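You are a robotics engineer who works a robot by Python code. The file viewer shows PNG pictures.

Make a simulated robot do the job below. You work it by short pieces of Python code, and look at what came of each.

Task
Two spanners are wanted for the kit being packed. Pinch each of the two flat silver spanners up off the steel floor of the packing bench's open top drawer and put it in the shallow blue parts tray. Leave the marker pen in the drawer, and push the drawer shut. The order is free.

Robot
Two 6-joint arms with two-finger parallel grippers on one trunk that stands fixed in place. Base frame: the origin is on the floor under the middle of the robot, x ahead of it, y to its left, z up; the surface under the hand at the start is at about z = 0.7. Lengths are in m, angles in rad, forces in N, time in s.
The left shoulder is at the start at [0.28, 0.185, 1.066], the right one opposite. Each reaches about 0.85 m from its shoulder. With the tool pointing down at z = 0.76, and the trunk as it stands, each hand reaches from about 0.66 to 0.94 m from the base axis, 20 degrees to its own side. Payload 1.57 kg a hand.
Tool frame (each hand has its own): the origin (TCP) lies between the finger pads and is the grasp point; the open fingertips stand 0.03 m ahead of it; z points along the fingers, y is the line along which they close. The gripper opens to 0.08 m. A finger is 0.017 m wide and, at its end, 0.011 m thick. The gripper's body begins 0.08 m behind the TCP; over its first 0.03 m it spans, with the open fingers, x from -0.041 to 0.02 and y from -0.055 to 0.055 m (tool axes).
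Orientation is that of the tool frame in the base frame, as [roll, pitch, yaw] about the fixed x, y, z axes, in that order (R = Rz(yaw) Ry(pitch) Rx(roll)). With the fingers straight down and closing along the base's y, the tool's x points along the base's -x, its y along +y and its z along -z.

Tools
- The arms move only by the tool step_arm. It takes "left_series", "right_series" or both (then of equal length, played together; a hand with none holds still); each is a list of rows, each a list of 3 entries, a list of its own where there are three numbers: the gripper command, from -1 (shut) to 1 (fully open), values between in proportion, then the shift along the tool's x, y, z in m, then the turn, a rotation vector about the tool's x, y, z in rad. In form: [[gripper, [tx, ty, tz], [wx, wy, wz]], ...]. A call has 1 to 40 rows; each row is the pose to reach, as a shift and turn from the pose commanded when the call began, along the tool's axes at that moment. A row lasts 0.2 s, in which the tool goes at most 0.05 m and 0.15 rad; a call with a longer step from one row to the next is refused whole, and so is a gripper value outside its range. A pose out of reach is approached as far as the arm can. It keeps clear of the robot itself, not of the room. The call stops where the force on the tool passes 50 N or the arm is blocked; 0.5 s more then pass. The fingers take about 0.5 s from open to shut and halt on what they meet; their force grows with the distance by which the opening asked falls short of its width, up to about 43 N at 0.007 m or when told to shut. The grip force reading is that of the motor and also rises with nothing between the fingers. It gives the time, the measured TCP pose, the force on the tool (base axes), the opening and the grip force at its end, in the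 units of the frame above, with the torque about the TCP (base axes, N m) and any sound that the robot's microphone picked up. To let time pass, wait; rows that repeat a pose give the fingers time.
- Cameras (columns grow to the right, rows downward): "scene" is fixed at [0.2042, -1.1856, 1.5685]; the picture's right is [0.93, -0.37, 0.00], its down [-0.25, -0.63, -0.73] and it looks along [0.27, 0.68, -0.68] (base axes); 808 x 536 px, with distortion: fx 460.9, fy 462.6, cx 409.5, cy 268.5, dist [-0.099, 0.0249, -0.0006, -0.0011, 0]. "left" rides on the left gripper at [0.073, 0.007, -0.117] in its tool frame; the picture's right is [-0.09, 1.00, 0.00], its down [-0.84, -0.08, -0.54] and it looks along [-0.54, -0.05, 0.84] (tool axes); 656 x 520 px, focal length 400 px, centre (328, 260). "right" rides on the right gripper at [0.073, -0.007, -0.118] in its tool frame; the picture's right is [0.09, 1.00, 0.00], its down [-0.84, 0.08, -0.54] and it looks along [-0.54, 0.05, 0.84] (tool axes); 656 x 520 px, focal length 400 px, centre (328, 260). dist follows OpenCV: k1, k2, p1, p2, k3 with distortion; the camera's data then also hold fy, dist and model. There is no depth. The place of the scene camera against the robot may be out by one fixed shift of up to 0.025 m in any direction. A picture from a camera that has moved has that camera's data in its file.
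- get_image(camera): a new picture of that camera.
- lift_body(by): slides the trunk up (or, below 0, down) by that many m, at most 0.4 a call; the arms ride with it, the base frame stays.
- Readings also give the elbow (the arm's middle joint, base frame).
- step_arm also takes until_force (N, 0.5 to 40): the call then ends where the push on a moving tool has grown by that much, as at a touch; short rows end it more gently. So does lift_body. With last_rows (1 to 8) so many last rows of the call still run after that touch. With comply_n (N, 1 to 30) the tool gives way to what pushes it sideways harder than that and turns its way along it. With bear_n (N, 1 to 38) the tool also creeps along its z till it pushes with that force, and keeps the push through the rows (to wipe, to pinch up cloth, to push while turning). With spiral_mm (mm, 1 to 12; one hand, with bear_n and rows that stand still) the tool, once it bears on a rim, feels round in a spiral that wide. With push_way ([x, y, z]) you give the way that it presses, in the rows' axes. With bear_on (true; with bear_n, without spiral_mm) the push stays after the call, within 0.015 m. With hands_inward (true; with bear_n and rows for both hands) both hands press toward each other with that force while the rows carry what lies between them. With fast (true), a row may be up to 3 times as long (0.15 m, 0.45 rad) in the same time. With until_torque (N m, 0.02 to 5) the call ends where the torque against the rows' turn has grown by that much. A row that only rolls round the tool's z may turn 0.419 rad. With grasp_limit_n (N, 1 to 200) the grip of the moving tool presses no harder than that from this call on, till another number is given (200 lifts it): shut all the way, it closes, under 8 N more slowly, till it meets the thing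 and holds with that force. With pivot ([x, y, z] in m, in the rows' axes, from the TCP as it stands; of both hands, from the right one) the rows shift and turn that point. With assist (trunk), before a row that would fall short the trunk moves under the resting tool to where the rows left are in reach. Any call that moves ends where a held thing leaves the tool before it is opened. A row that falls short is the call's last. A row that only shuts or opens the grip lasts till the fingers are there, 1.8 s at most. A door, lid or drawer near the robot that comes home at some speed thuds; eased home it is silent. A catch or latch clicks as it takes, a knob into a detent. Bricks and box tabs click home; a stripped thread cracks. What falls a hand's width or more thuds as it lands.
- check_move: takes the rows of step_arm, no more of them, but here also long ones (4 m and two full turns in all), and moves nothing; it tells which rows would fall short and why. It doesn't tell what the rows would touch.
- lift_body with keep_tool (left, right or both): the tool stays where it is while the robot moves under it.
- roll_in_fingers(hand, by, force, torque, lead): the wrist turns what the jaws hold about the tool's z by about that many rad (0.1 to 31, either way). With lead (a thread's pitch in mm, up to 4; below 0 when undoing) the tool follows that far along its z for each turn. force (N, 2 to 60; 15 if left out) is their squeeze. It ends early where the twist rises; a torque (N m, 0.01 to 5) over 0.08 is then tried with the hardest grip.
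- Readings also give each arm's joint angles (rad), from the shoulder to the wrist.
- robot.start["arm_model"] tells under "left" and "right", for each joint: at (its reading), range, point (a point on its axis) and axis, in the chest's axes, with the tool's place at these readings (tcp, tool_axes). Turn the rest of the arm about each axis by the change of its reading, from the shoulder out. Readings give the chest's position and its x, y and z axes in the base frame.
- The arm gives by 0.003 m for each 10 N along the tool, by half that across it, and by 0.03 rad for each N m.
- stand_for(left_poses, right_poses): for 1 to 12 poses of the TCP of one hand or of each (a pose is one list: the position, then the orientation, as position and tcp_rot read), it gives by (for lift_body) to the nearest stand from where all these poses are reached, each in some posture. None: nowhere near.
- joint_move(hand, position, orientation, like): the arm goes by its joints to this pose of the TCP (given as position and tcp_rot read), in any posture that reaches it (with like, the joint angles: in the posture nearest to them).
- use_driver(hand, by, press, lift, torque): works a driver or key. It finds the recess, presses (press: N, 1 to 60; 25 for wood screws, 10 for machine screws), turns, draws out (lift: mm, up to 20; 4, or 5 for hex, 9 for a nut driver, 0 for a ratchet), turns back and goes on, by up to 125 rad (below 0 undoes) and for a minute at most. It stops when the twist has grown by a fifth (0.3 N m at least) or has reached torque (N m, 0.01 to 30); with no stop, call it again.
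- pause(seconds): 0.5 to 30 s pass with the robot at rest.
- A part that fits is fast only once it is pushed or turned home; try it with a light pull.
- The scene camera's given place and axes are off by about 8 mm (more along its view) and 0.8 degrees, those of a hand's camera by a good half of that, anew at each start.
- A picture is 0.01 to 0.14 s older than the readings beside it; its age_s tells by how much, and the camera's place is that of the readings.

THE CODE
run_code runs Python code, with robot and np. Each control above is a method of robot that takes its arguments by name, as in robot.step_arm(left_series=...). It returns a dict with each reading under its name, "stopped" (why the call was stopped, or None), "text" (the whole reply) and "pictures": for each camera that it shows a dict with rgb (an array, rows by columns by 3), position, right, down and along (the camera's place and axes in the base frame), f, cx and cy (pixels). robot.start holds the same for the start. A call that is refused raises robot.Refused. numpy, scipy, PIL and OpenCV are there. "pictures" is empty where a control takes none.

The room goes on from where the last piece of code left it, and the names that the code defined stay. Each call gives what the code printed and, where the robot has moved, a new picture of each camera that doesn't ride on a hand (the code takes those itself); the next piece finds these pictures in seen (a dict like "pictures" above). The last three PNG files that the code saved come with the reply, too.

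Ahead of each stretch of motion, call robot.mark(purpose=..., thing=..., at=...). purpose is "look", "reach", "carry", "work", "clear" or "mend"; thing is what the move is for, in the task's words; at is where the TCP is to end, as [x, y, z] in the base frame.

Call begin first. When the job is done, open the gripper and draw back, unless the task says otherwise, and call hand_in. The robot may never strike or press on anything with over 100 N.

Request:
begin()

```text
The code runs in /workdir/runs/start0.
clock: 0.0
left_position: [0.5912, -0.1178, 1.1806]
left_tcp_rot: [-3.141, 0.0, 3.14]
left_ft_force: [0.5, 0.3, 0.4]
left_wrist_torque: [0.02, 0.0, -0.04]
left_grip_width: 0.0797
left_grasp_force: 0.1
left_joint angles: [-0.773, 0.342, 0.0, 1.208, 0.0, 1.592, 0.773]
left_elbow: [0.3837, 0.0854, 1.3634]
right_position: [0.2884, -0.5653, 1.2027]
right_tcp_rot: [-3.141, 0.0, -3.142]
right_ft_force: [-0.4, 0.3, 0.5]
right_wrist_torque: [0.05, -0.03, -0.03]
right_grip_width: 0.08
right_grasp_force: 0.0
right_joint angles: [1.55, 0.169, 0.0, 1.37, 0.0, 1.602, -1.55]
right_elbow: [0.2821, -0.2754, 1.3799]
trunk travel left (down, up): [-0.661, 0.329]
chest position: [0.2801, -0.0003, 1.0662]
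chest axes: [[1.0, -0.0002, -0.0001], [0.0002, 1.0, 0.0001], [0.0001, -0.0001, 1.0]]
at 0 s; pictures: scene
```

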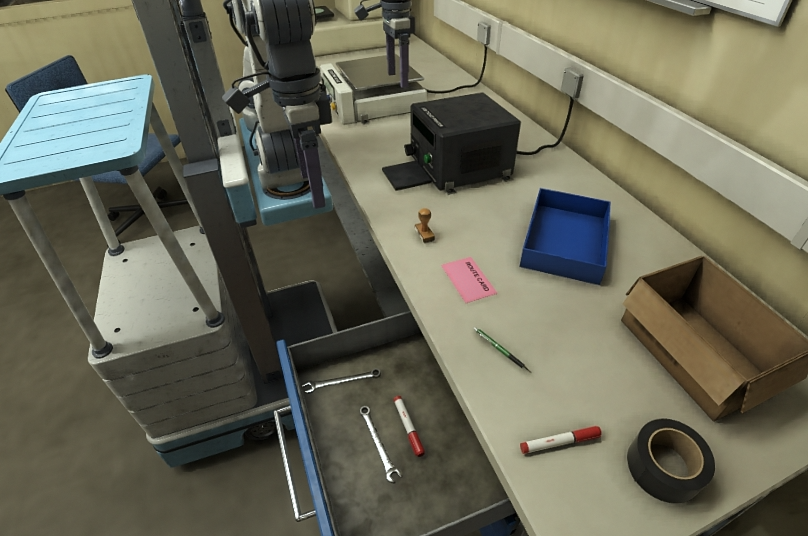

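```python
from PIL import Image
import cv2
s=robot.start
print({k:(v if k not in('pictures','text') else '...') for k,v in s.items()})
p=s['pictures']['scene']
print({k:v for k,v in p.items() if k!='rgb'})
sc0=p
Image.fromarray(p['rgb']).resize((1616,1072),Image.LANCZOS).save('scene0.png')
L=robot.get_image(camera='left'); R=robot.get_image(camera='right')
print(L.keys())
for n,r in (('left',L),('right',R)):
    q=r['pictures'][n]
    print({k:v for k,v in q.items() if k!='rgb'})
    Image.fromarray(q['rgb']).save(n+'0.png')
```

```text
{'stopped': None, 'text': '...', 'clock': 0.0, 'left_position': [0.5912, -0.1178, 1.1806], 'left_tcp_rot': [-3.141, 0.0, 3.14], 'left_ft_force': [0.5, 0.3, 0.4], 'left_wrist_torque': [0.02, 0.0, -0.04], 'left_grip_width': 0.0797, 'left_grasp_force': 0.1, 'left_joint angles': [-0.773, 0.342, 0.0, 1.208, 0.0, 1.592, 0.773], 'left_elbow': [0.3837, 0.0854, 1.3634], 'right_position': [0.2884, -0.5653, 1.2027], 'right_tcp_rot': [-3.141, 0.0, -3.142], 'right_ft_force': [-0.4, 0.3, 0.5], 'right_wrist_torque': [0.05, -0.03, -0.03], 'right_grip_width': 0.08, 'right_grasp_force': 0.0, 'right_joint angles': [1.55, 0.169, 0.0, 1.37, 0.0, 1.602, -1.55], 'right_elbow': [0.2821, -0.2754, 1.3799], 'trunk travel left (down, up)': [-0.661, 0.329], 'chest position': [0.2801, -0.0003, 1.0662], 'chest axes': [[1.0, -0.0002, -0.0001], [0.0002, 1.0, 0.0001], [0.0001, -0.0001, 1.0]], 'pictures': '...', 'arm_model': {'left': {'at': [-0.77301, 0.34174, 0.0, 1.20829, 0.00035, 1.59139, 0.77266], 'range': [[-1.95477, 1.95477], [-0.31416, 2.70526], [0.0, 0.0], [0.03491, 2.56563], [-2.86234, 2.86234], [-2.00713, 2.00713], [-3.00197, 3.00197]], 'point': [[-0.0001, 0.1851, -0.0999], [-0.0001, 0.1851, 0.0001], [0.0236, 0.162, 0.093], [0.1027, 0.0849, 0.2978], [0.1689, 0.0203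, 0.3352], [0.3107, -0.1181, 0.3394], [0.3107, -0.1181, 0.2694]], 'axis': [[-0.0001, 0.0001, 1.0], [0.6983, 0.7158, 0.0], [0.0, 0.0, 0.0], [0.6983, 0.7158, 0.0], [-0.7156, 0.6982, -0.0208], [0.6983, 0.7158, -0.0004], [0.0001, 0.0005, 1.0]], 'slides': [False, False, False, False, False, False, False], 'tcp': [0.3107, -0.1182, 0.1144], 'tool_axes': [[-1.0, 0.0005, 0.0001], [0.0005, 1.0, -0.0005], [-0.0001, -0.0005, -1.0]]}, 'right': {'at': [1.55003, 0.16982, 0.0, 1.36939, -0.00017, 1.60221, -1.55003], 'range': [[-1.95477, 1.95477], [-0.31416, 2.70526], [0.0, 0.0], [0.03491, 2.56563], [-2.86234, 2.86234], [-2.00713, 2.00713], [-3.00197, 3.00197]], 'point': [[-0.0001, -0.1849, -0.0999], [-0.0001, -0.1849, 0.0001], [0.0003, -0.2016, 0.0973], [0.0018, -0.2754, 0.318], [0.0037, -0.3674, 0.3564], [0.0078, -0.5654, 0.3627], [0.0078, -0.5655, 0.2927]], 'axis': [[0.0001, -0.0001, -1.0], [0.9998, 0.0208, 0.0001], [0.0, 0.0, 0.0], [0.9998, 0.0208, 0.0001], [0.0208, -0.9993, 0.0317], [0.9998, 0.0208, -0.0001], [-0.0001, -0.0003, -1.0]], 'slides': [False, False, False, False, False, False, False], 'tcp': [0.0078, -0.5655, 0.1377], 'tool_axes': [[-1.0, -0.0001, 0.0001], [-0.0001, 1.0, -0.0003], [-0.0001, -0.0003, -1.0]]}}}
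{'position': array([ 0.2042, -1.1856,  1.5685]), 'right': array([ 0.928 , -0.3727,  0.    ]), 'down': array([-0.2547, -0.6342, -0.73  ]), 'along': array([ 0.2721,  0.6774, -0.6834]), 'f': 460.9, 'cx': 409.5, 'cy': 268.5, 'fy': 462.6, 'dist': array([-0.099 ,  0.0249, -0.0006, -0.0011,  0.    ]), 'model': 'radial', 'age_s': 0.091}
dict_keys(['stopped', 'text', 'taken', 'pictures'])
{'position': array([ 0.5175, -0.1109,  1.2977]), 'right': array([ 9.280e-02,  9.957e-01, -2.000e-04]), 'down': array([ 0.8363, -0.0778,  0.5428]), 'along': array([ 0.5405, -0.0506, -0.8399]), 'f': 400.2, 'cx': 328.0, 'cy': 260.0, 'age_s': 0.091}
{'position': array([ 0.2135, -0.5715,  1.3201]), 'right': array([-9.160e-02,  9.958e-01,  7.000e-04]), 'down': array([0.8374, 0.0766, 0.5411]), 'along': array([ 0.5387,  0.0501, -0.841 ]), 'f': 400.2, 'cx': 328.0, 'cy': 260.0, 'age_s': 0.089}
at 0 s; pictures: scene0.png, left0.png, right0.png
```

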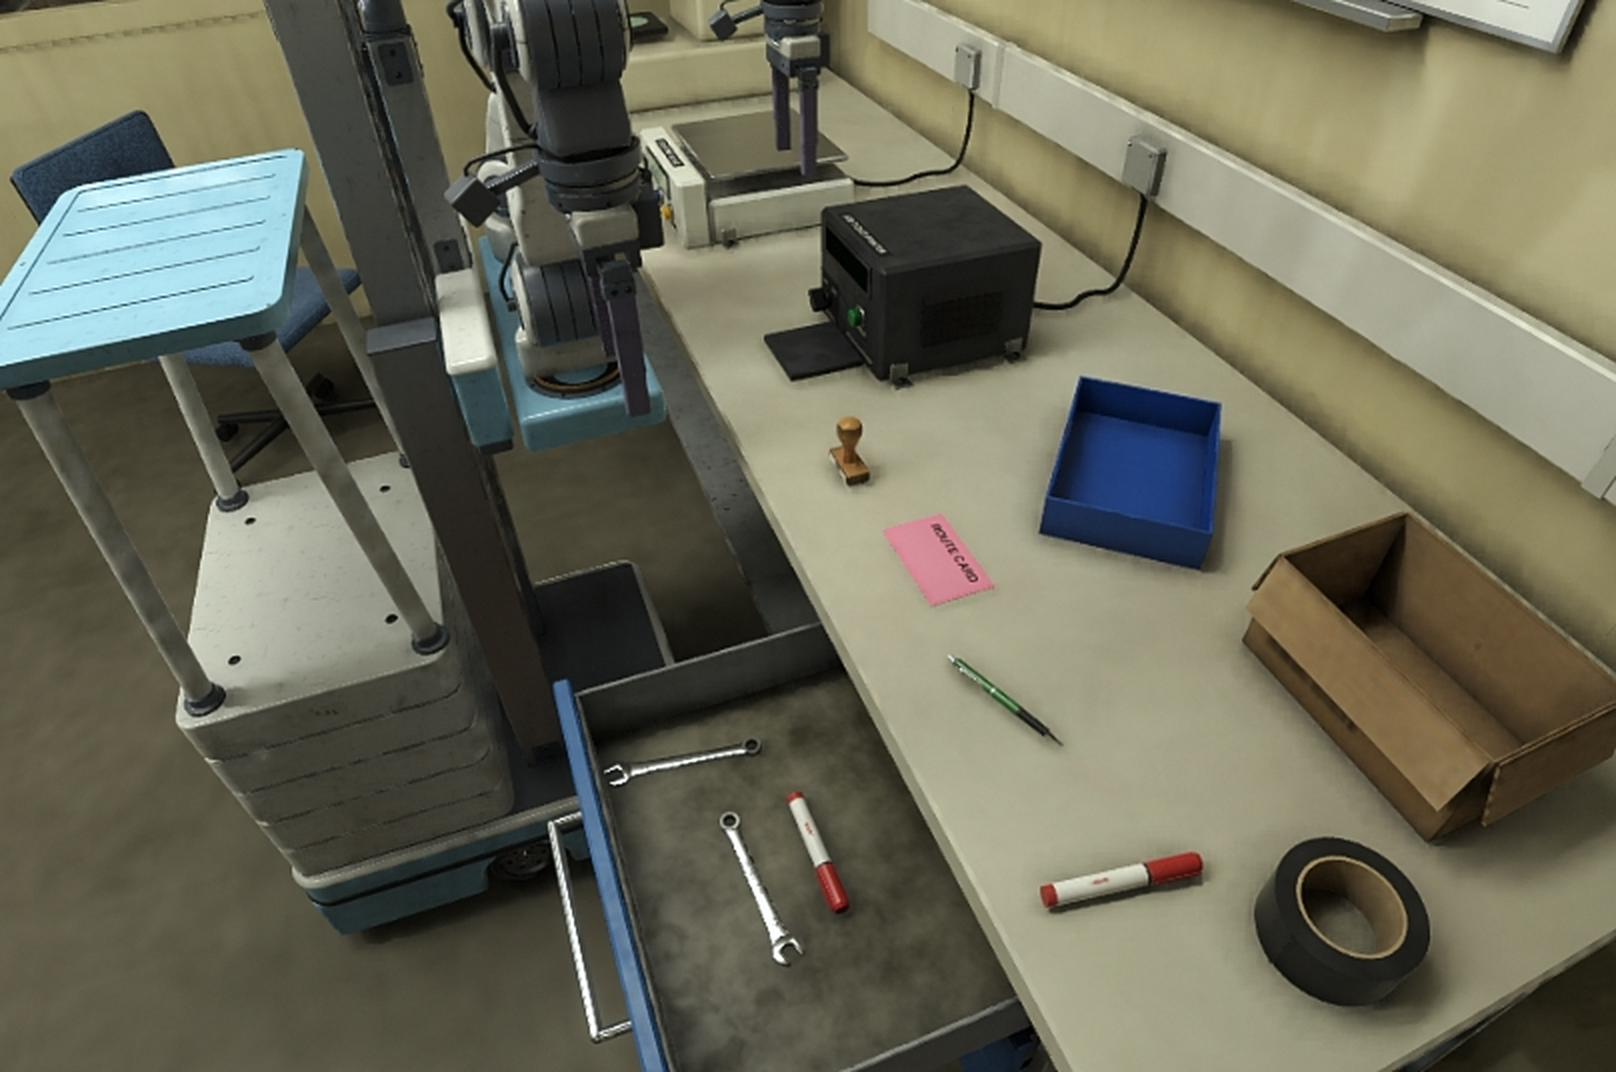

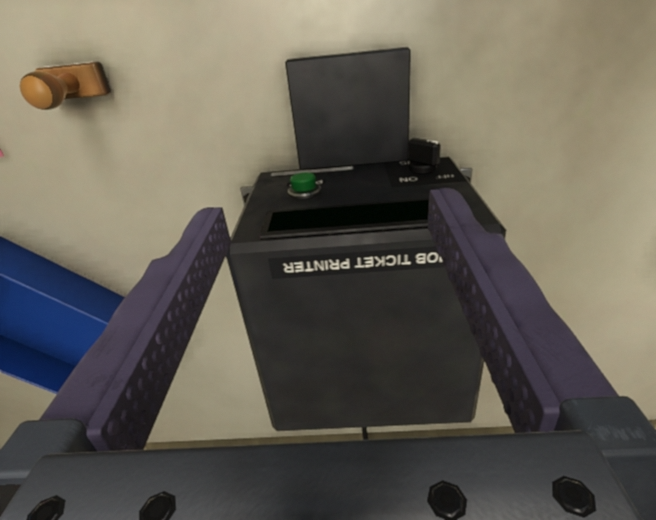

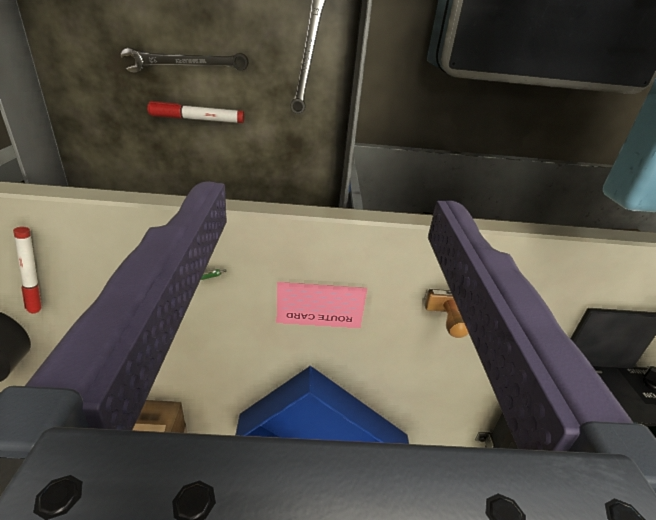

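```python
r0=R['pictures']['right']; l0=L['pictures']['left']
def crop(p,box,s,name,grid=20):
    from PIL import ImageDraw
    im=Image.fromarray(p['rgb']).crop(box).resize(((box[2]-box[0])*s,(box[3]-box[1])*s),Image.BICUBIC)
    d=ImageDraw.Draw(im)
    if grid:
        for x in range((box[0]//grid+1)*grid,box[2],grid):
            X=(x-box[0]+0.5)*s; d.line([(X,0),(X,8)],fill=(255,255,0)); d.text((X+2,8),str(x),fill=(255,255,0))
        for y in range((box[1]//grid+1)*grid,box[3],grid):
            Y=(y-box[1]+0.5)*s; d.line([(0,Y),(8,Y)],fill=(255,255,0)); d.text((10,Y-5),str(y),fill=(255,255,0))
        for x in range((box[0]//grid+1)*grid,box[2],grid):
            for y in range((box[1]//grid+1)*grid,box[3],grid):
                X=(x-box[0]+0.5)*s;Y=(y-box[1]+0.5)*s; d.point([(X,Y),(X+1,Y),(X-1,Y),(X,Y+1),(X,Y-1)],fill=(0,255,255))
    im.save(name)
crop(sc0,(260,300,540,536),5,'a.png')
crop(r0,(100,0,400,220),5,'b.png')
crop(sc0,(420,170,640,320),6,'c.png')
```

```text
at 0 s; pictures: a.png, b.png, c.png
```

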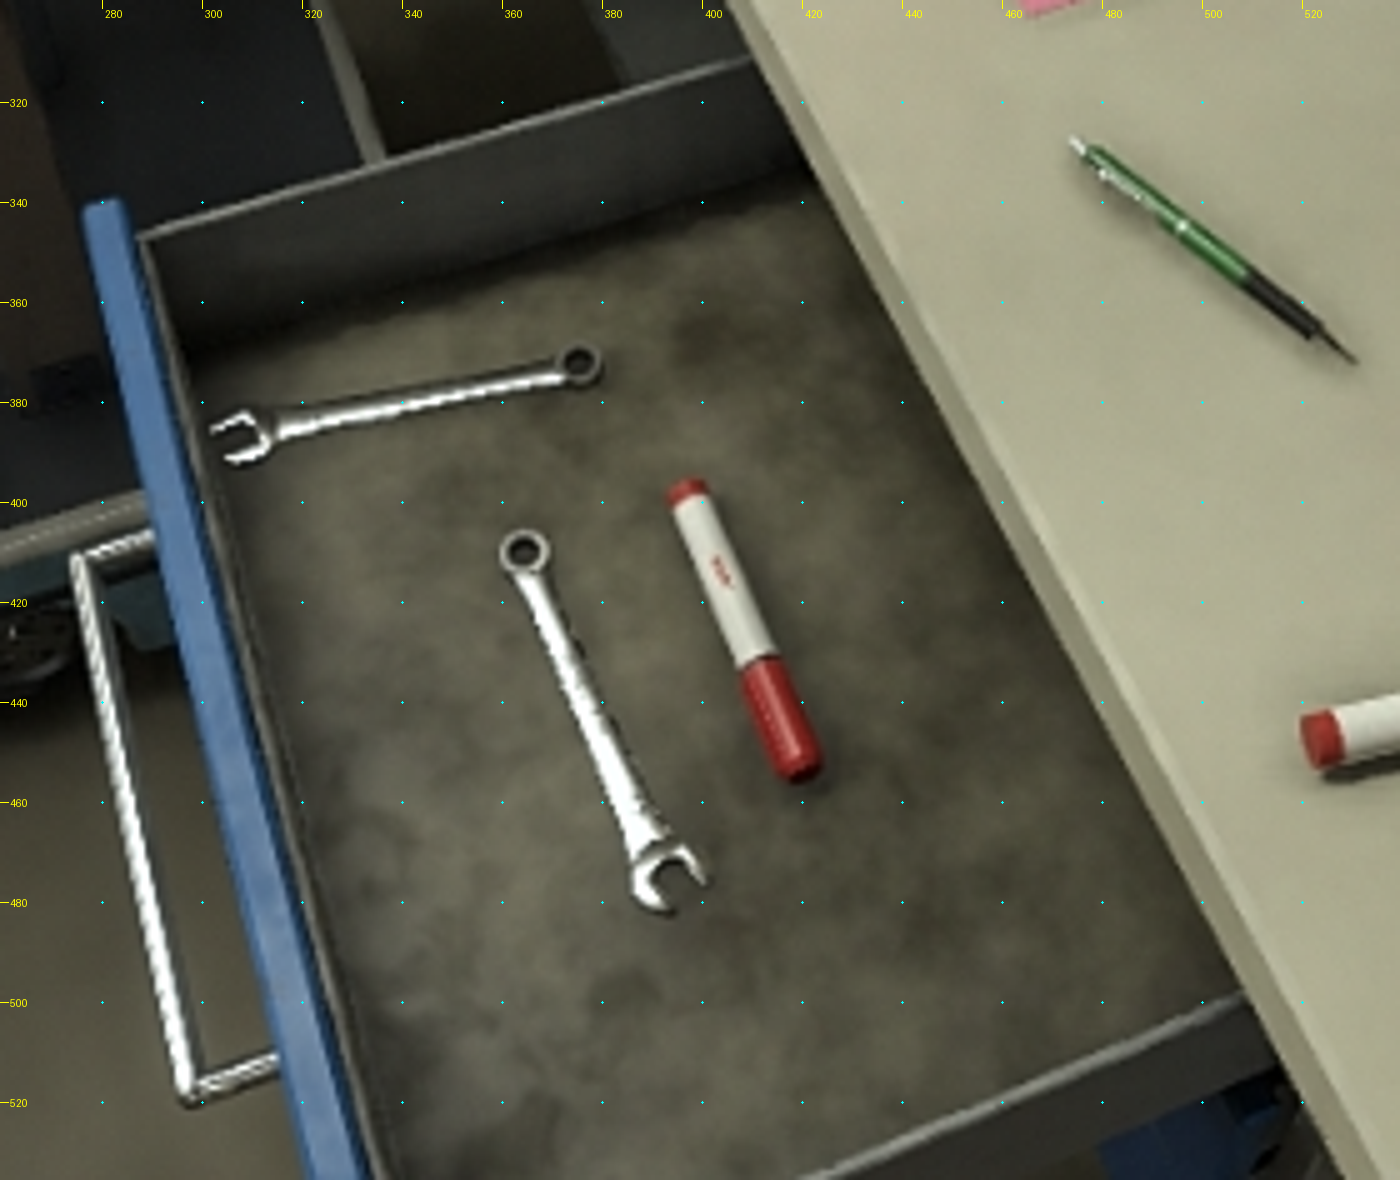

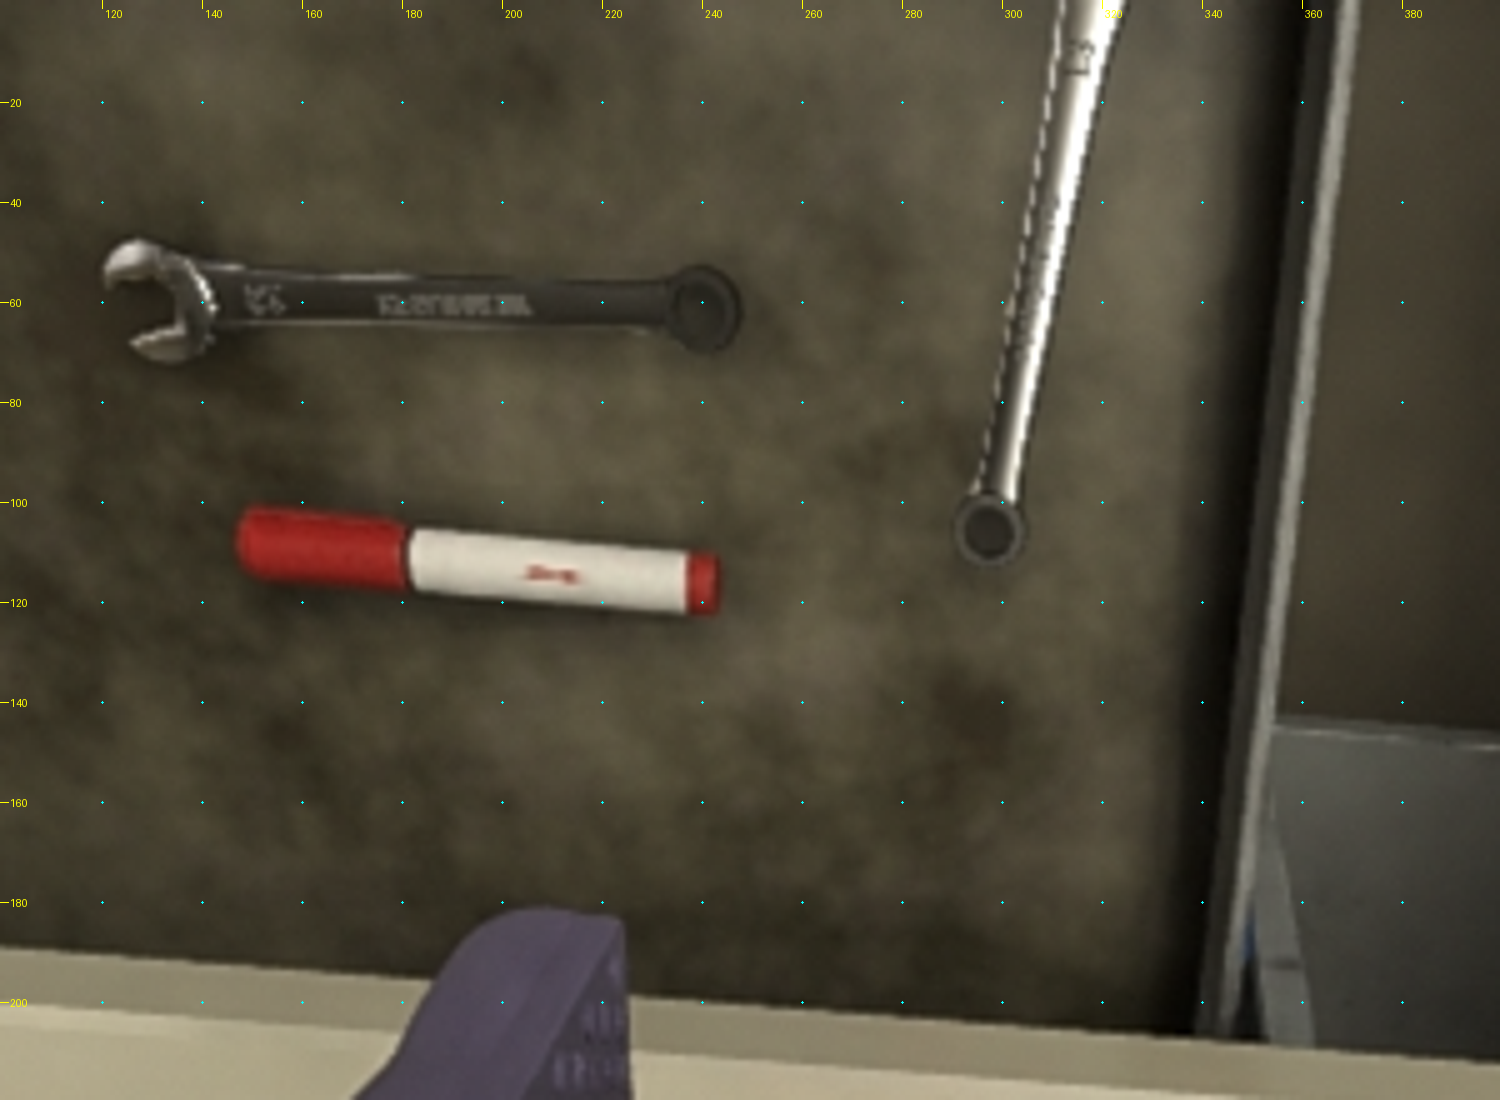

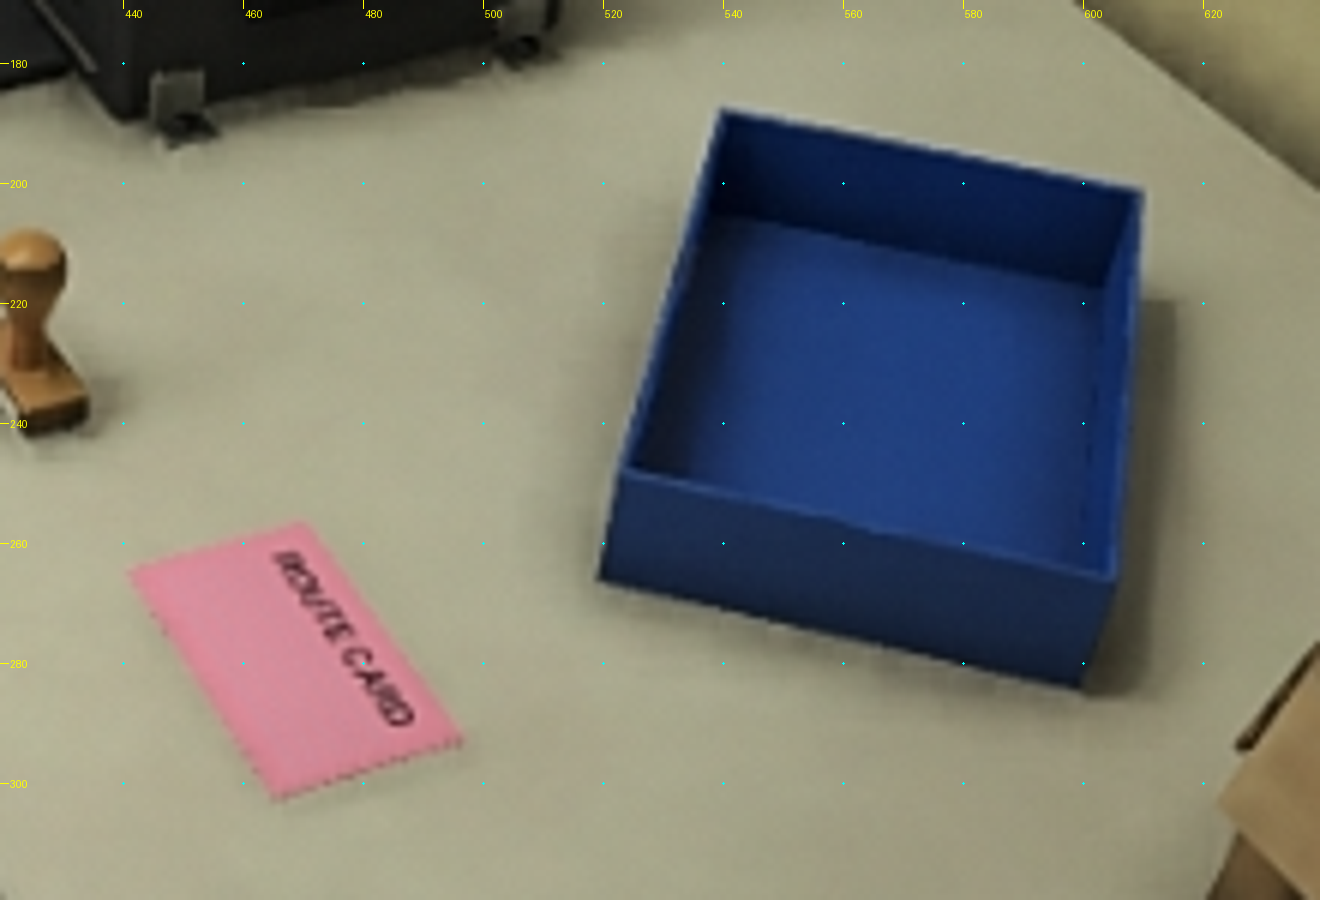

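```python
def ray(p,u,v):
    fy=p.get('fy',p['f'])
    if 'dist' in p and p['dist'] is not None:
        K=np.array([[p['f'],0,p['cx']],[0,fy,p['cy']],[0,0,1.]])
        x,y=cv2.undistortPointsIter(np.array([[[u,v]]],float),K,np.array(p['dist'],float),None,None,(3,50,1e-9))[0,0]
    else:
        x,y=(u-p['cx'])/p['f'],(v-p['cy'])/fy
    d=np.array(p['right'])*x+np.array(p['down'])*y+np.array(p['along'])
    return np.array(p['position'],float),d/np.linalg.norm(d)
def onz(p,u,v,z):
    o,d=ray(p,u,v); return o+d*(z-o[2])/d[2]
def tri(*obs):
    A=np.zeros((3,3));b=np.zeros(3);rs=[]
    for p,u,v in obs:
        o,d=ray(p,u,v);M=np.eye(3)-np.outer(d,d);A+=M;b+=M@o;rs.append((o,M))
    X=np.linalg.solve(A,b)
    return X,[np.linalg.norm(M@(X-o)) for o,M in rs]
def proj(p,X):
    X=np.array(X,float)-p['position']; z=X@p['along']; x=X@p['right']/z; y=X@p['down']/z
    if 'dist' in p:
        k1,k2,p1,p2,k3=p['dist']; r2=x*x+y*y; c=1+k1*r2+k2*r2*r2+k3*r2**3
        x,y=x*c+2*p1*x*y+p2*(r2+2*x*x),y*c+p1*(r2+2*y*y)+2*p2*x*y
    return np.array([p['f']*x+p['cx'],p.get('fy',p['f'])*y+p['cy']])
np.set_printoptions(precision=4,suppress=True)
pairs={'ringA':((364.3,409.8),(240.3,61.3)),'ringB':((375.4,372.3),(297.4,105.6)),
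'jawA1':((400.8,475.8),(126,68.5)),'jawA2':((393.5,481.5),(121,56)),
'pen_end':((396.8,397),(243,116)),'pen_cap':((412,433),(181,110.8)),
'card1':((441,264.5),(366.5,287.5)),'card2':((470,256.3),(362.5,328)),'card3':((497,292.8),(276.5,323)),'card4':((465.3,302.8),(277.5,282)),
'trayc':((523,247.5),(310.5,366)),'greenpen':((474,327.5),(226,271)),'mk2':((521,447.5),(22,229)),'stamp':((424.5,213),(458,329))}
for k,(a,b) in pairs.items():
    print(k,*tri((sc0,*a),(r0,*b)))
crop(r0,(220,260,500,450),5,'a.png')
crop(r0,(0,0,240,330),4,'b.png')
```

```text
ringA [ 0.298  -0.6876  0.6951] [np.float64(0.0038965797698314692), np.float64(0.003896579769831533)]
ringB [ 0.351  -0.6047  0.6906] [np.float64(0.003906637556425595), np.float64(0.003906637556425494)]
jawA1 [ 0.32   -0.8483  0.6977] [np.float64(0.0022464252200618457), np.float64(0.0022464252200618015)]
jawA2 [ 0.304  -0.8528  0.6966] [np.float64(0.0016594817159955968), np.float64(0.001659481715995631)]
pen_end [ 0.3722 -0.6852  0.6962] [np.float64(0.003920571916621886), np.float64(0.003920571916621741)]
pen_cap [ 0.3713 -0.7762  0.7001] [np.float64(0.0030876644000083103), np.float64(0.0030876644000082908)]
card1 [ 0.5652 -0.4809  0.8414] [np.float64(0.0015684545073182024), np.float64(0.0015684545073182744)]
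card2 [ 0.6455 -0.476   0.8385] [np.float64(0.000587411558874883), np.float64(0.0005874115588751256)]
card3 [ 0.64   -0.6129  0.8471] [np.float64(0.00038634300977484655), np.float64(0.0003863430097748919)]
card4 [ 0.562  -0.6131  0.8464] [np.float64(0.00028073417909569426), np.float64(0.00028073417909553624)]
trayc [ 0.7274 -0.5496  0.8766] [np.float64(0.01933160337079571), np.float64(0.0193316033707958)]
greenpen [ 0.5443 -0.6853  0.8535] [np.float64(0.0003339035520716148), np.float64(0.0003339035520717745)]
mk2 [ 0.4952 -0.9429  0.8627] [np.float64(0.00010712118994657859), np.float64(0.00010712118994627959)]
stamp [ 0.5771 -0.3561  0.9029] [np.float64(0.0008340251141202535), np.float64(0.0008340251141203777)]
at 0 s; pictures: a.png, b.png
```

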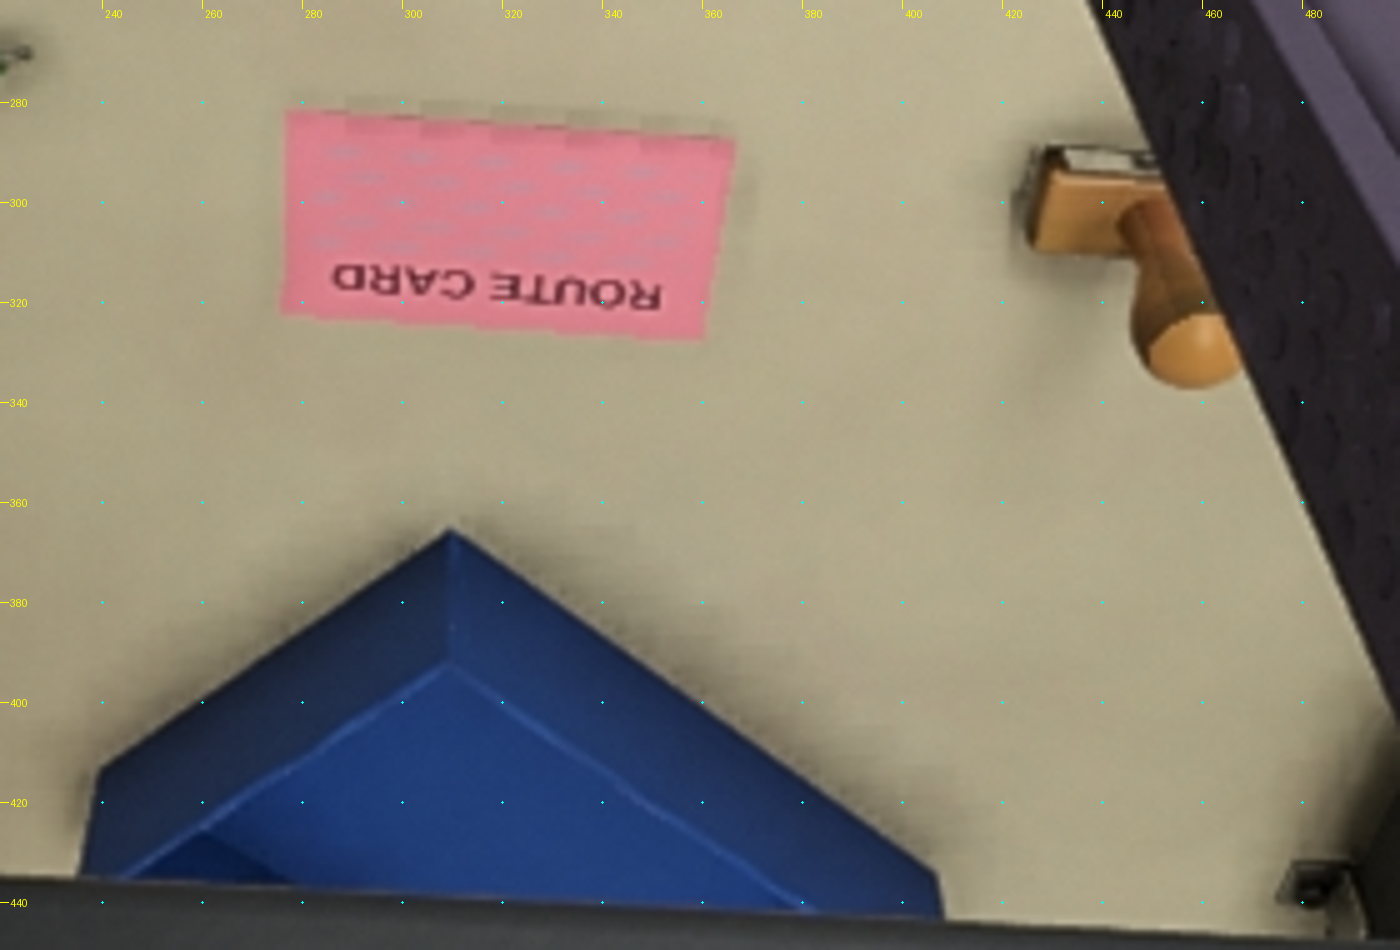

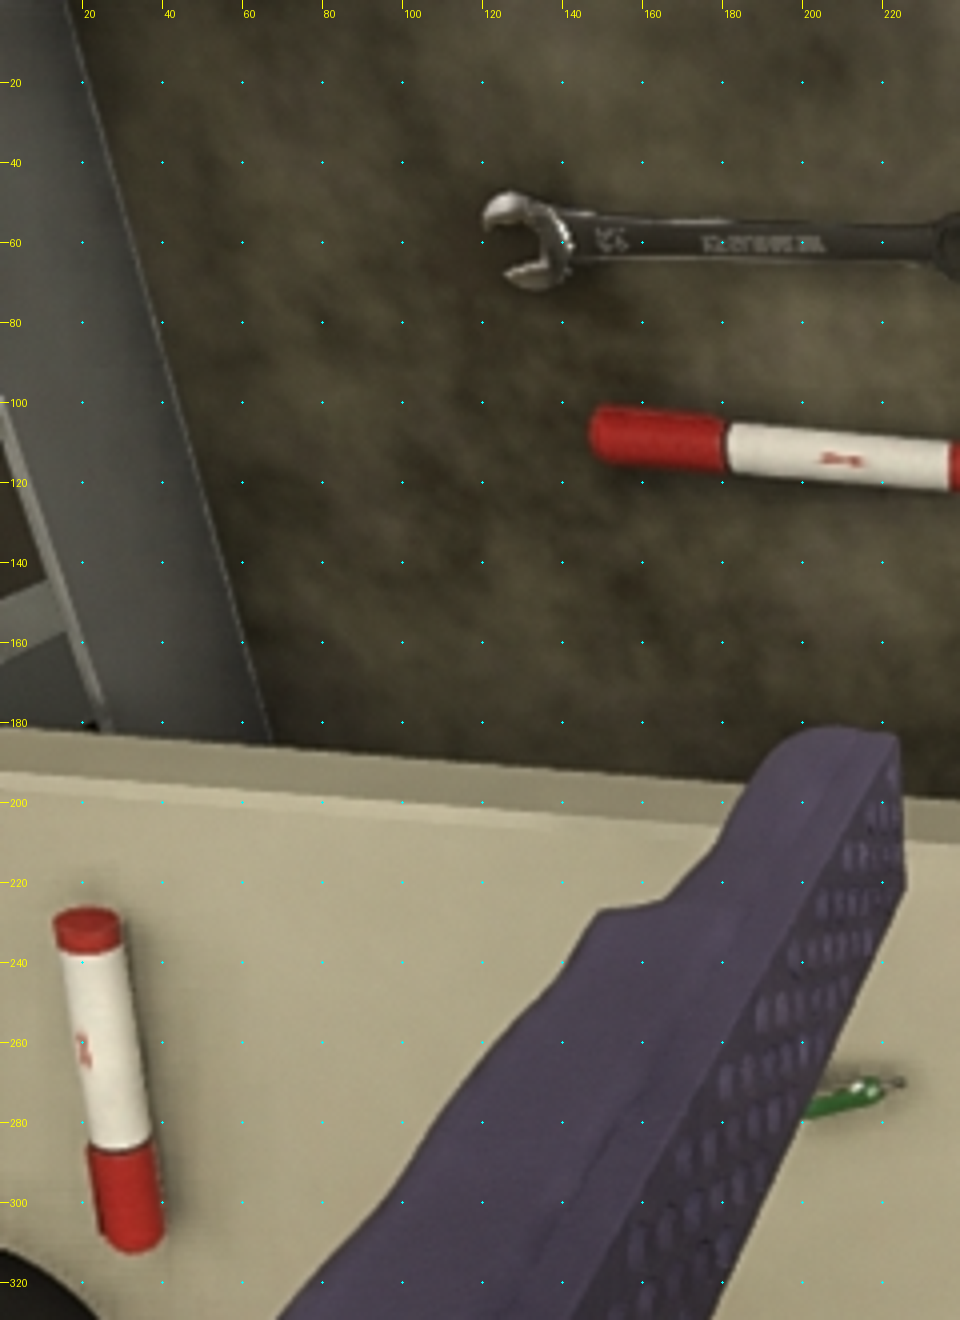

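```python
crop(sc0,(210,0,440,230),5,'a.png')
crop(l0,(0,30,500,440),3,'b.png')
print('tray bottom',tri((sc0,519.3,266),(r0,309.7,365.5)),tri((sc0,599.5,284),(r0,239.5,413.5)))
print('tray top',tri((sc0,523,247.5),(r0,309.6,392)))
for uv in [(523,247.5),(539.5,187.5),(610,201),(605.5,265.5)]: print(onz(sc0,*uv,0.89))
print('B',onz(sc0,375.4,372.3,.695),onz(sc0,307,387,.695))
for uv in [(276,340),(284,339),(287,347),(322,535),(410,311),(508,499),(422,535)]: print(uv,onz(sc0,*uv,.78),onz(sc0,*uv,.80))
for uv in [(297,371),(421,334)]: print(uv,onz(sc0,*uv,.695))
for uv in [(17,0),(67,185),(358,0),(338,205)]: print(uv,onz(r0,*uv,.695))
for uv in [(0,100),(26,180),(369.5,0),(345,205)]: print(uv,onz(r0,*uv,.77),onz(r0,*uv,.78))
for uv in [(0,194),(230,210),(650,243)]: print(uv,onz(r0,*uv,.845))
```

```text
tray bottom (array([ 0.7334, -0.5547,  0.8442]), [np.float64(0.0003724438391220529), np.float64(0.00037244383912217287)]) (array([ 0.8701, -0.6767,  0.8469]), [np.float64(0.00048183493755962824), np.float64(0.00048183493755966076)])
tray top (array([ 0.734 , -0.5528,  0.8988]), [np.float64(0.00029234629666117324), np.float64(0.0002923462966612912)])
[ 0.7405 -0.5448  0.89  ]
[ 0.9168 -0.349   0.89  ]
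[ 1.0576 -0.47    0.89  ]
[ 0.8801 -0.6658  0.89  ]
B [ 0.3542 -0.6068  0.695 ] [ 0.2017 -0.5881  0.695 ]
(276, 340) [ 0.1655 -0.506   0.78  ] [ 0.1665 -0.5232  0.8   ]
(284, 339) [ 0.1824 -0.5096  0.78  ] [ 0.1829 -0.5267  0.8   ]
(287, 347) [ 0.1843 -0.5335  0.78  ] [ 0.1848 -0.55    0.8   ]
(322, 535) [ 0.1603 -0.9239  0.78  ] [ 0.1614 -0.9305  0.8   ]
(410, 311) [ 0.4665 -0.5356  0.78  ] [ 0.4599 -0.5521  0.8   ]
(508, 499) [ 0.462  -0.9849  0.78  ] [ 0.4554 -0.99    0.8   ]
(422, 535) [ 0.3076 -0.9819  0.78  ] [ 0.305  -0.9871  0.8   ]
(297, 371) [ 0.19   -0.5387  0.695 ]
(421, 334) [ 0.4919 -0.544   0.695 ]
(17, 0) [ 0.248  -0.9768  0.695 ]
(67, 185) [ 0.5062 -0.9784  0.695 ]
(358, 0) [ 0.2071 -0.5322  0.695 ]
(338, 205) [ 0.5012 -0.5275  0.695 ]
(0, 100) [ 0.3586 -0.9858  0.77  ] [ 0.3559 -0.9782  0.78  ]
(26, 180) [ 0.4686 -0.9866  0.77  ] [ 0.464  -0.9791  0.78  ]
(369.5, 0) [ 0.2067 -0.5237  0.77  ] [ 0.2068 -0.5246  0.78  ]
(345, 205) [ 0.4657 -0.5223  0.77  ] [ 0.4612 -0.5232  0.78  ]
(0, 194) [ 0.4563 -0.969   0.845 ]
(230, 210) [ 0.4522 -0.6778  0.845 ]
(650, 243) [ 0.4498 -0.1049  0.845 ]
at 0 s; pictures: a.png, b.png
```

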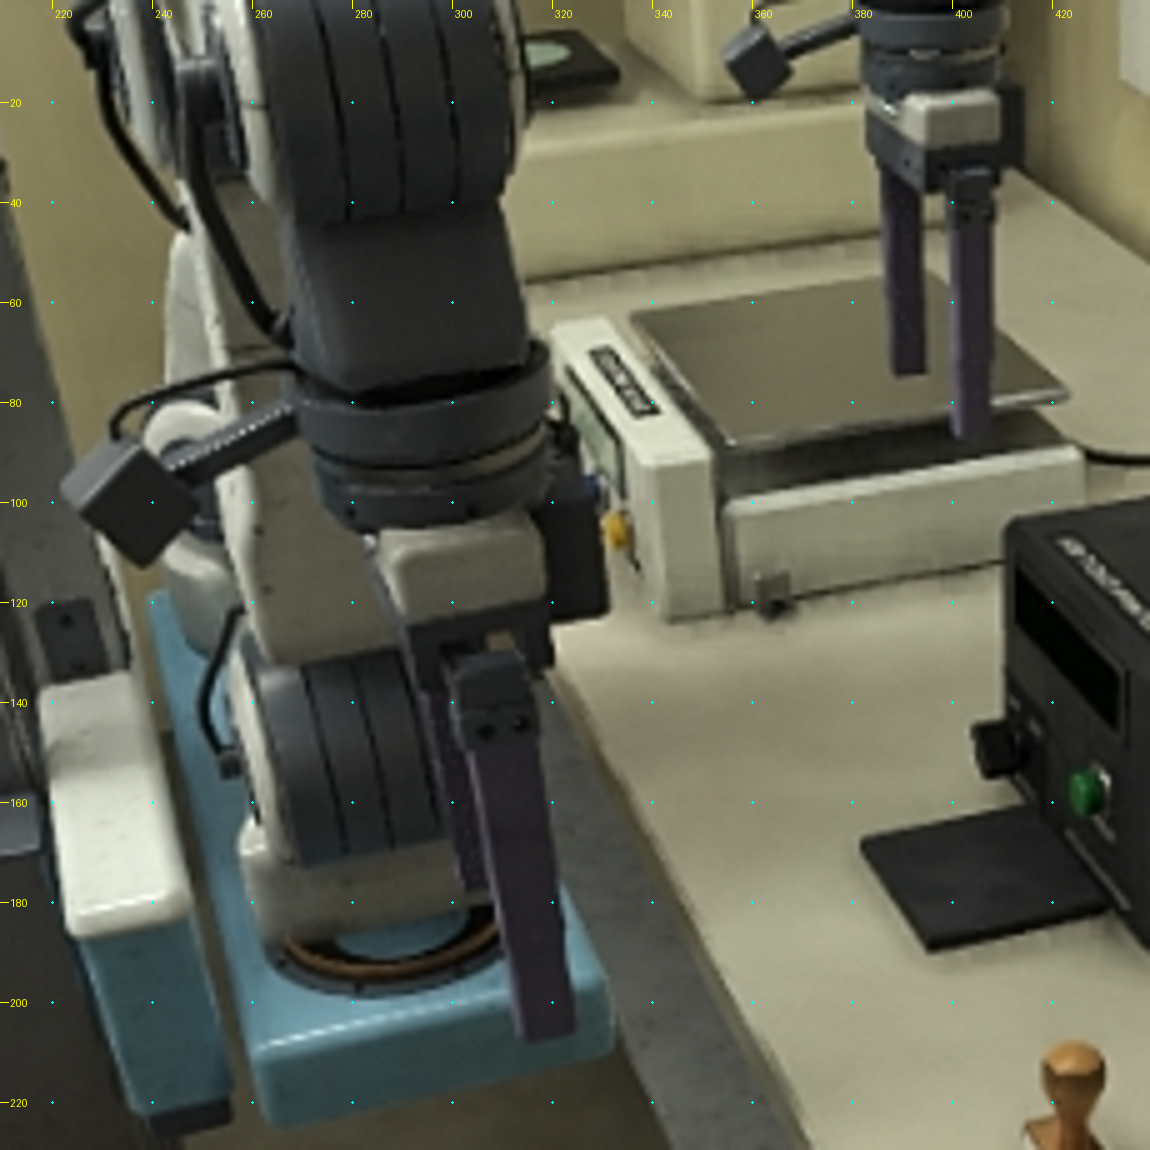

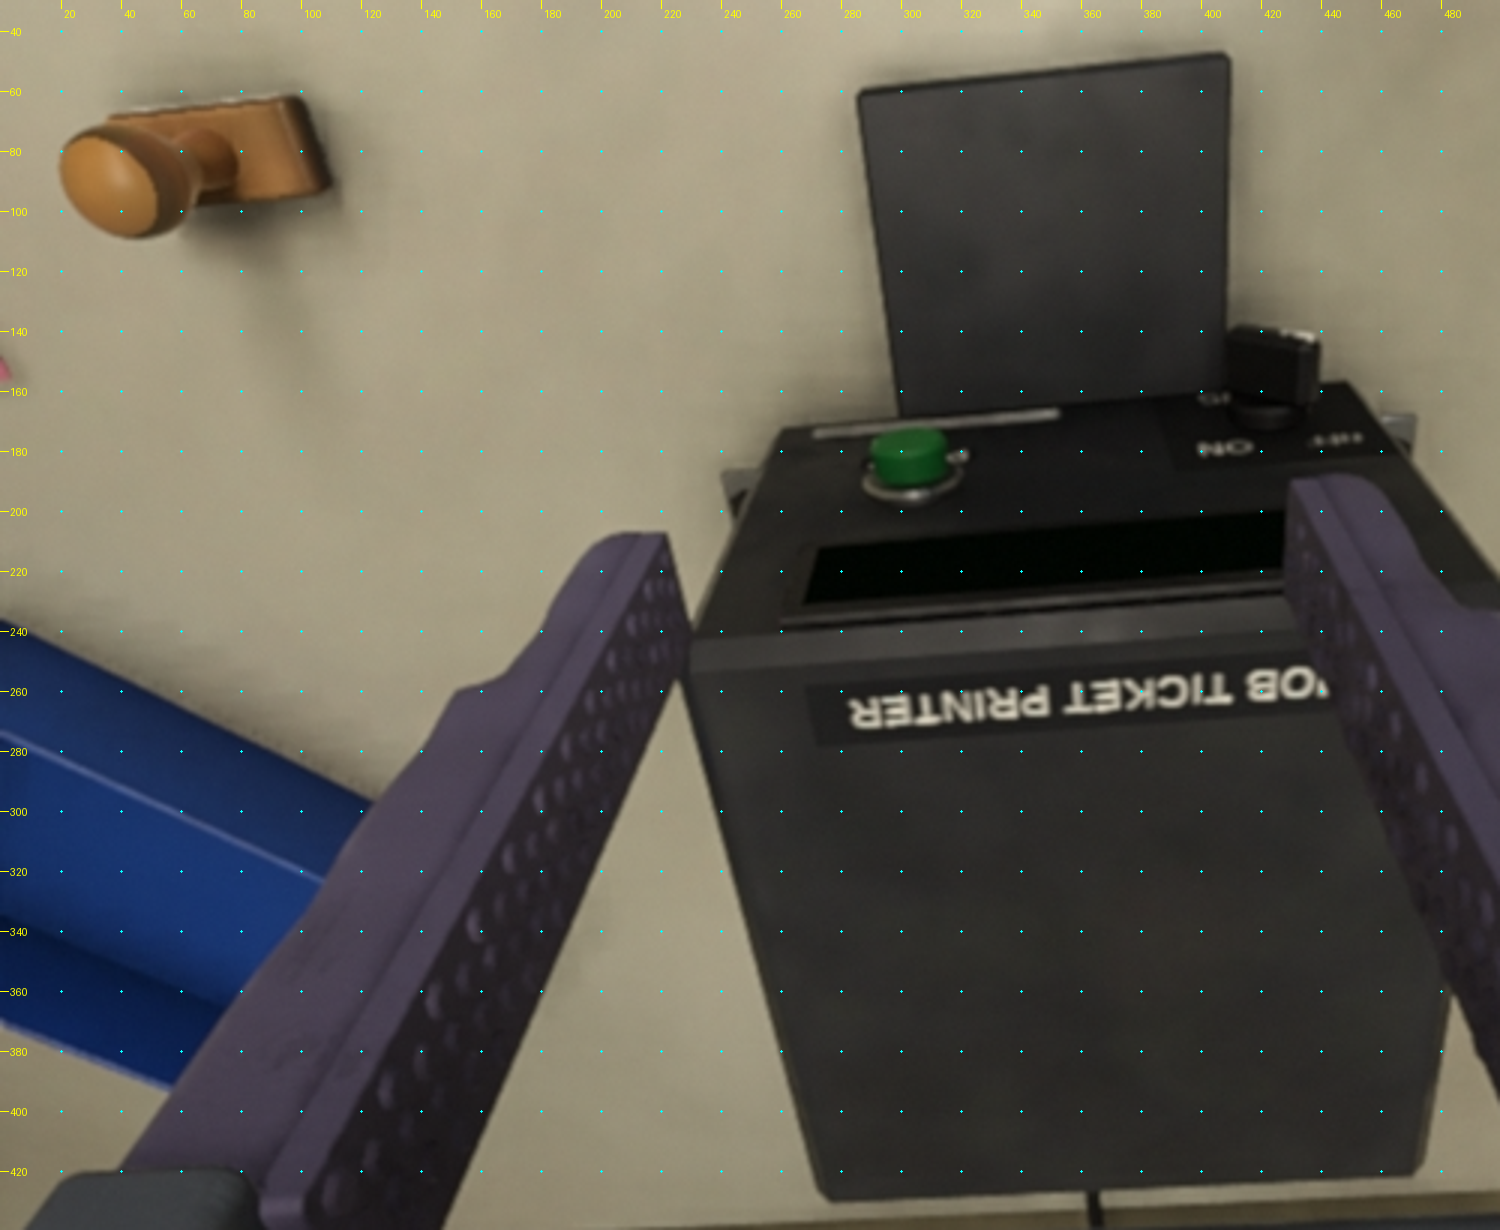

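```python
from scipy.spatial.transform import Rotation as Rot
def RM(rpy): return Rot.from_euler('xyz',rpy).as_matrix()
P=np.array(s['right_position']);Rr=RM(s['right_tcp_rot'])
for t in [(0.0085,-0.04,0.03),(-0.0085,-0.04,0.03),(0.0085,0.04,0.03),(-0.0085,0.04,0.03)]:
    print(t,proj(r0,P+Rr@t),proj(sc0,P+Rr@t))
Pl=np.array(s['left_position']);Rl=RM(s['left_tcp_rot'])
for t in [(0.0085,-0.04,0.03),(-0.0085,-0.04,0.03),(0.0085,0.04,0.03),(-0.0085,0.04,0.03)]:
    print(t,proj(l0,Pl+Rl@t),proj(sc0,Pl+Rl@t))
crop(r0,(180,160,480,260),5,'a.png',10)
def pose(p,yaw): return list(p)+[np.pi,0,yaw]
def W(a): return (a+np.pi)%(2*np.pi)-np.pi
cand={'B':pose([.275,-.595,.725],W(np.pi-0.12)),'A+':pose([.305,-.77,.725],W(np.pi+1.65)),'A-':pose([.305,-.77,.725],W(np.pi-1.49)),
'T+':pose([.89,-.515,.88],W(np.pi+0.84)),'T-':pose([.89,-.515,.88],W(0.84)),'Thi':pose([.89,-.515,.96],W(np.pi+0.84))}
for k,v in cand.items():
    try: print(k,robot.stand_for(right_poses=[v])['text'])
    except Exception as e: print(k,e)
```

```text
(0.0085, -0.04, 0.03) [227.0543 192.2597] [311.6548 202.3487]
(-0.0085, -0.04, 0.03) [228.8398 230.0498] [322.7475 199.8551]
(0.0085, 0.04, 0.03) [426.2866 209.0943] [300.6505 175.8774]
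(-0.0085, 0.04, 0.03) [417.3747 245.0869] [310.9599 173.7141]
(0.0085, -0.04, 0.03) [227.0776 206.0706] [396.0817  82.3682]
(-0.0085, -0.04, 0.03) [236.1677 242.3958] [402.7147  81.3776]
(0.0085, 0.04, 0.03) [427.4055 189.0766] [384.9226  71.3396]
(-0.0085, 0.04, 0.03) [425.6445 227.2007] [391.2737  70.433 ]
B by: 0.0
A+ by: None
A- by: -0.1
T+ by: None
T- by: None
Thi by: None
at 0 s; pictures: scene, a.png
```

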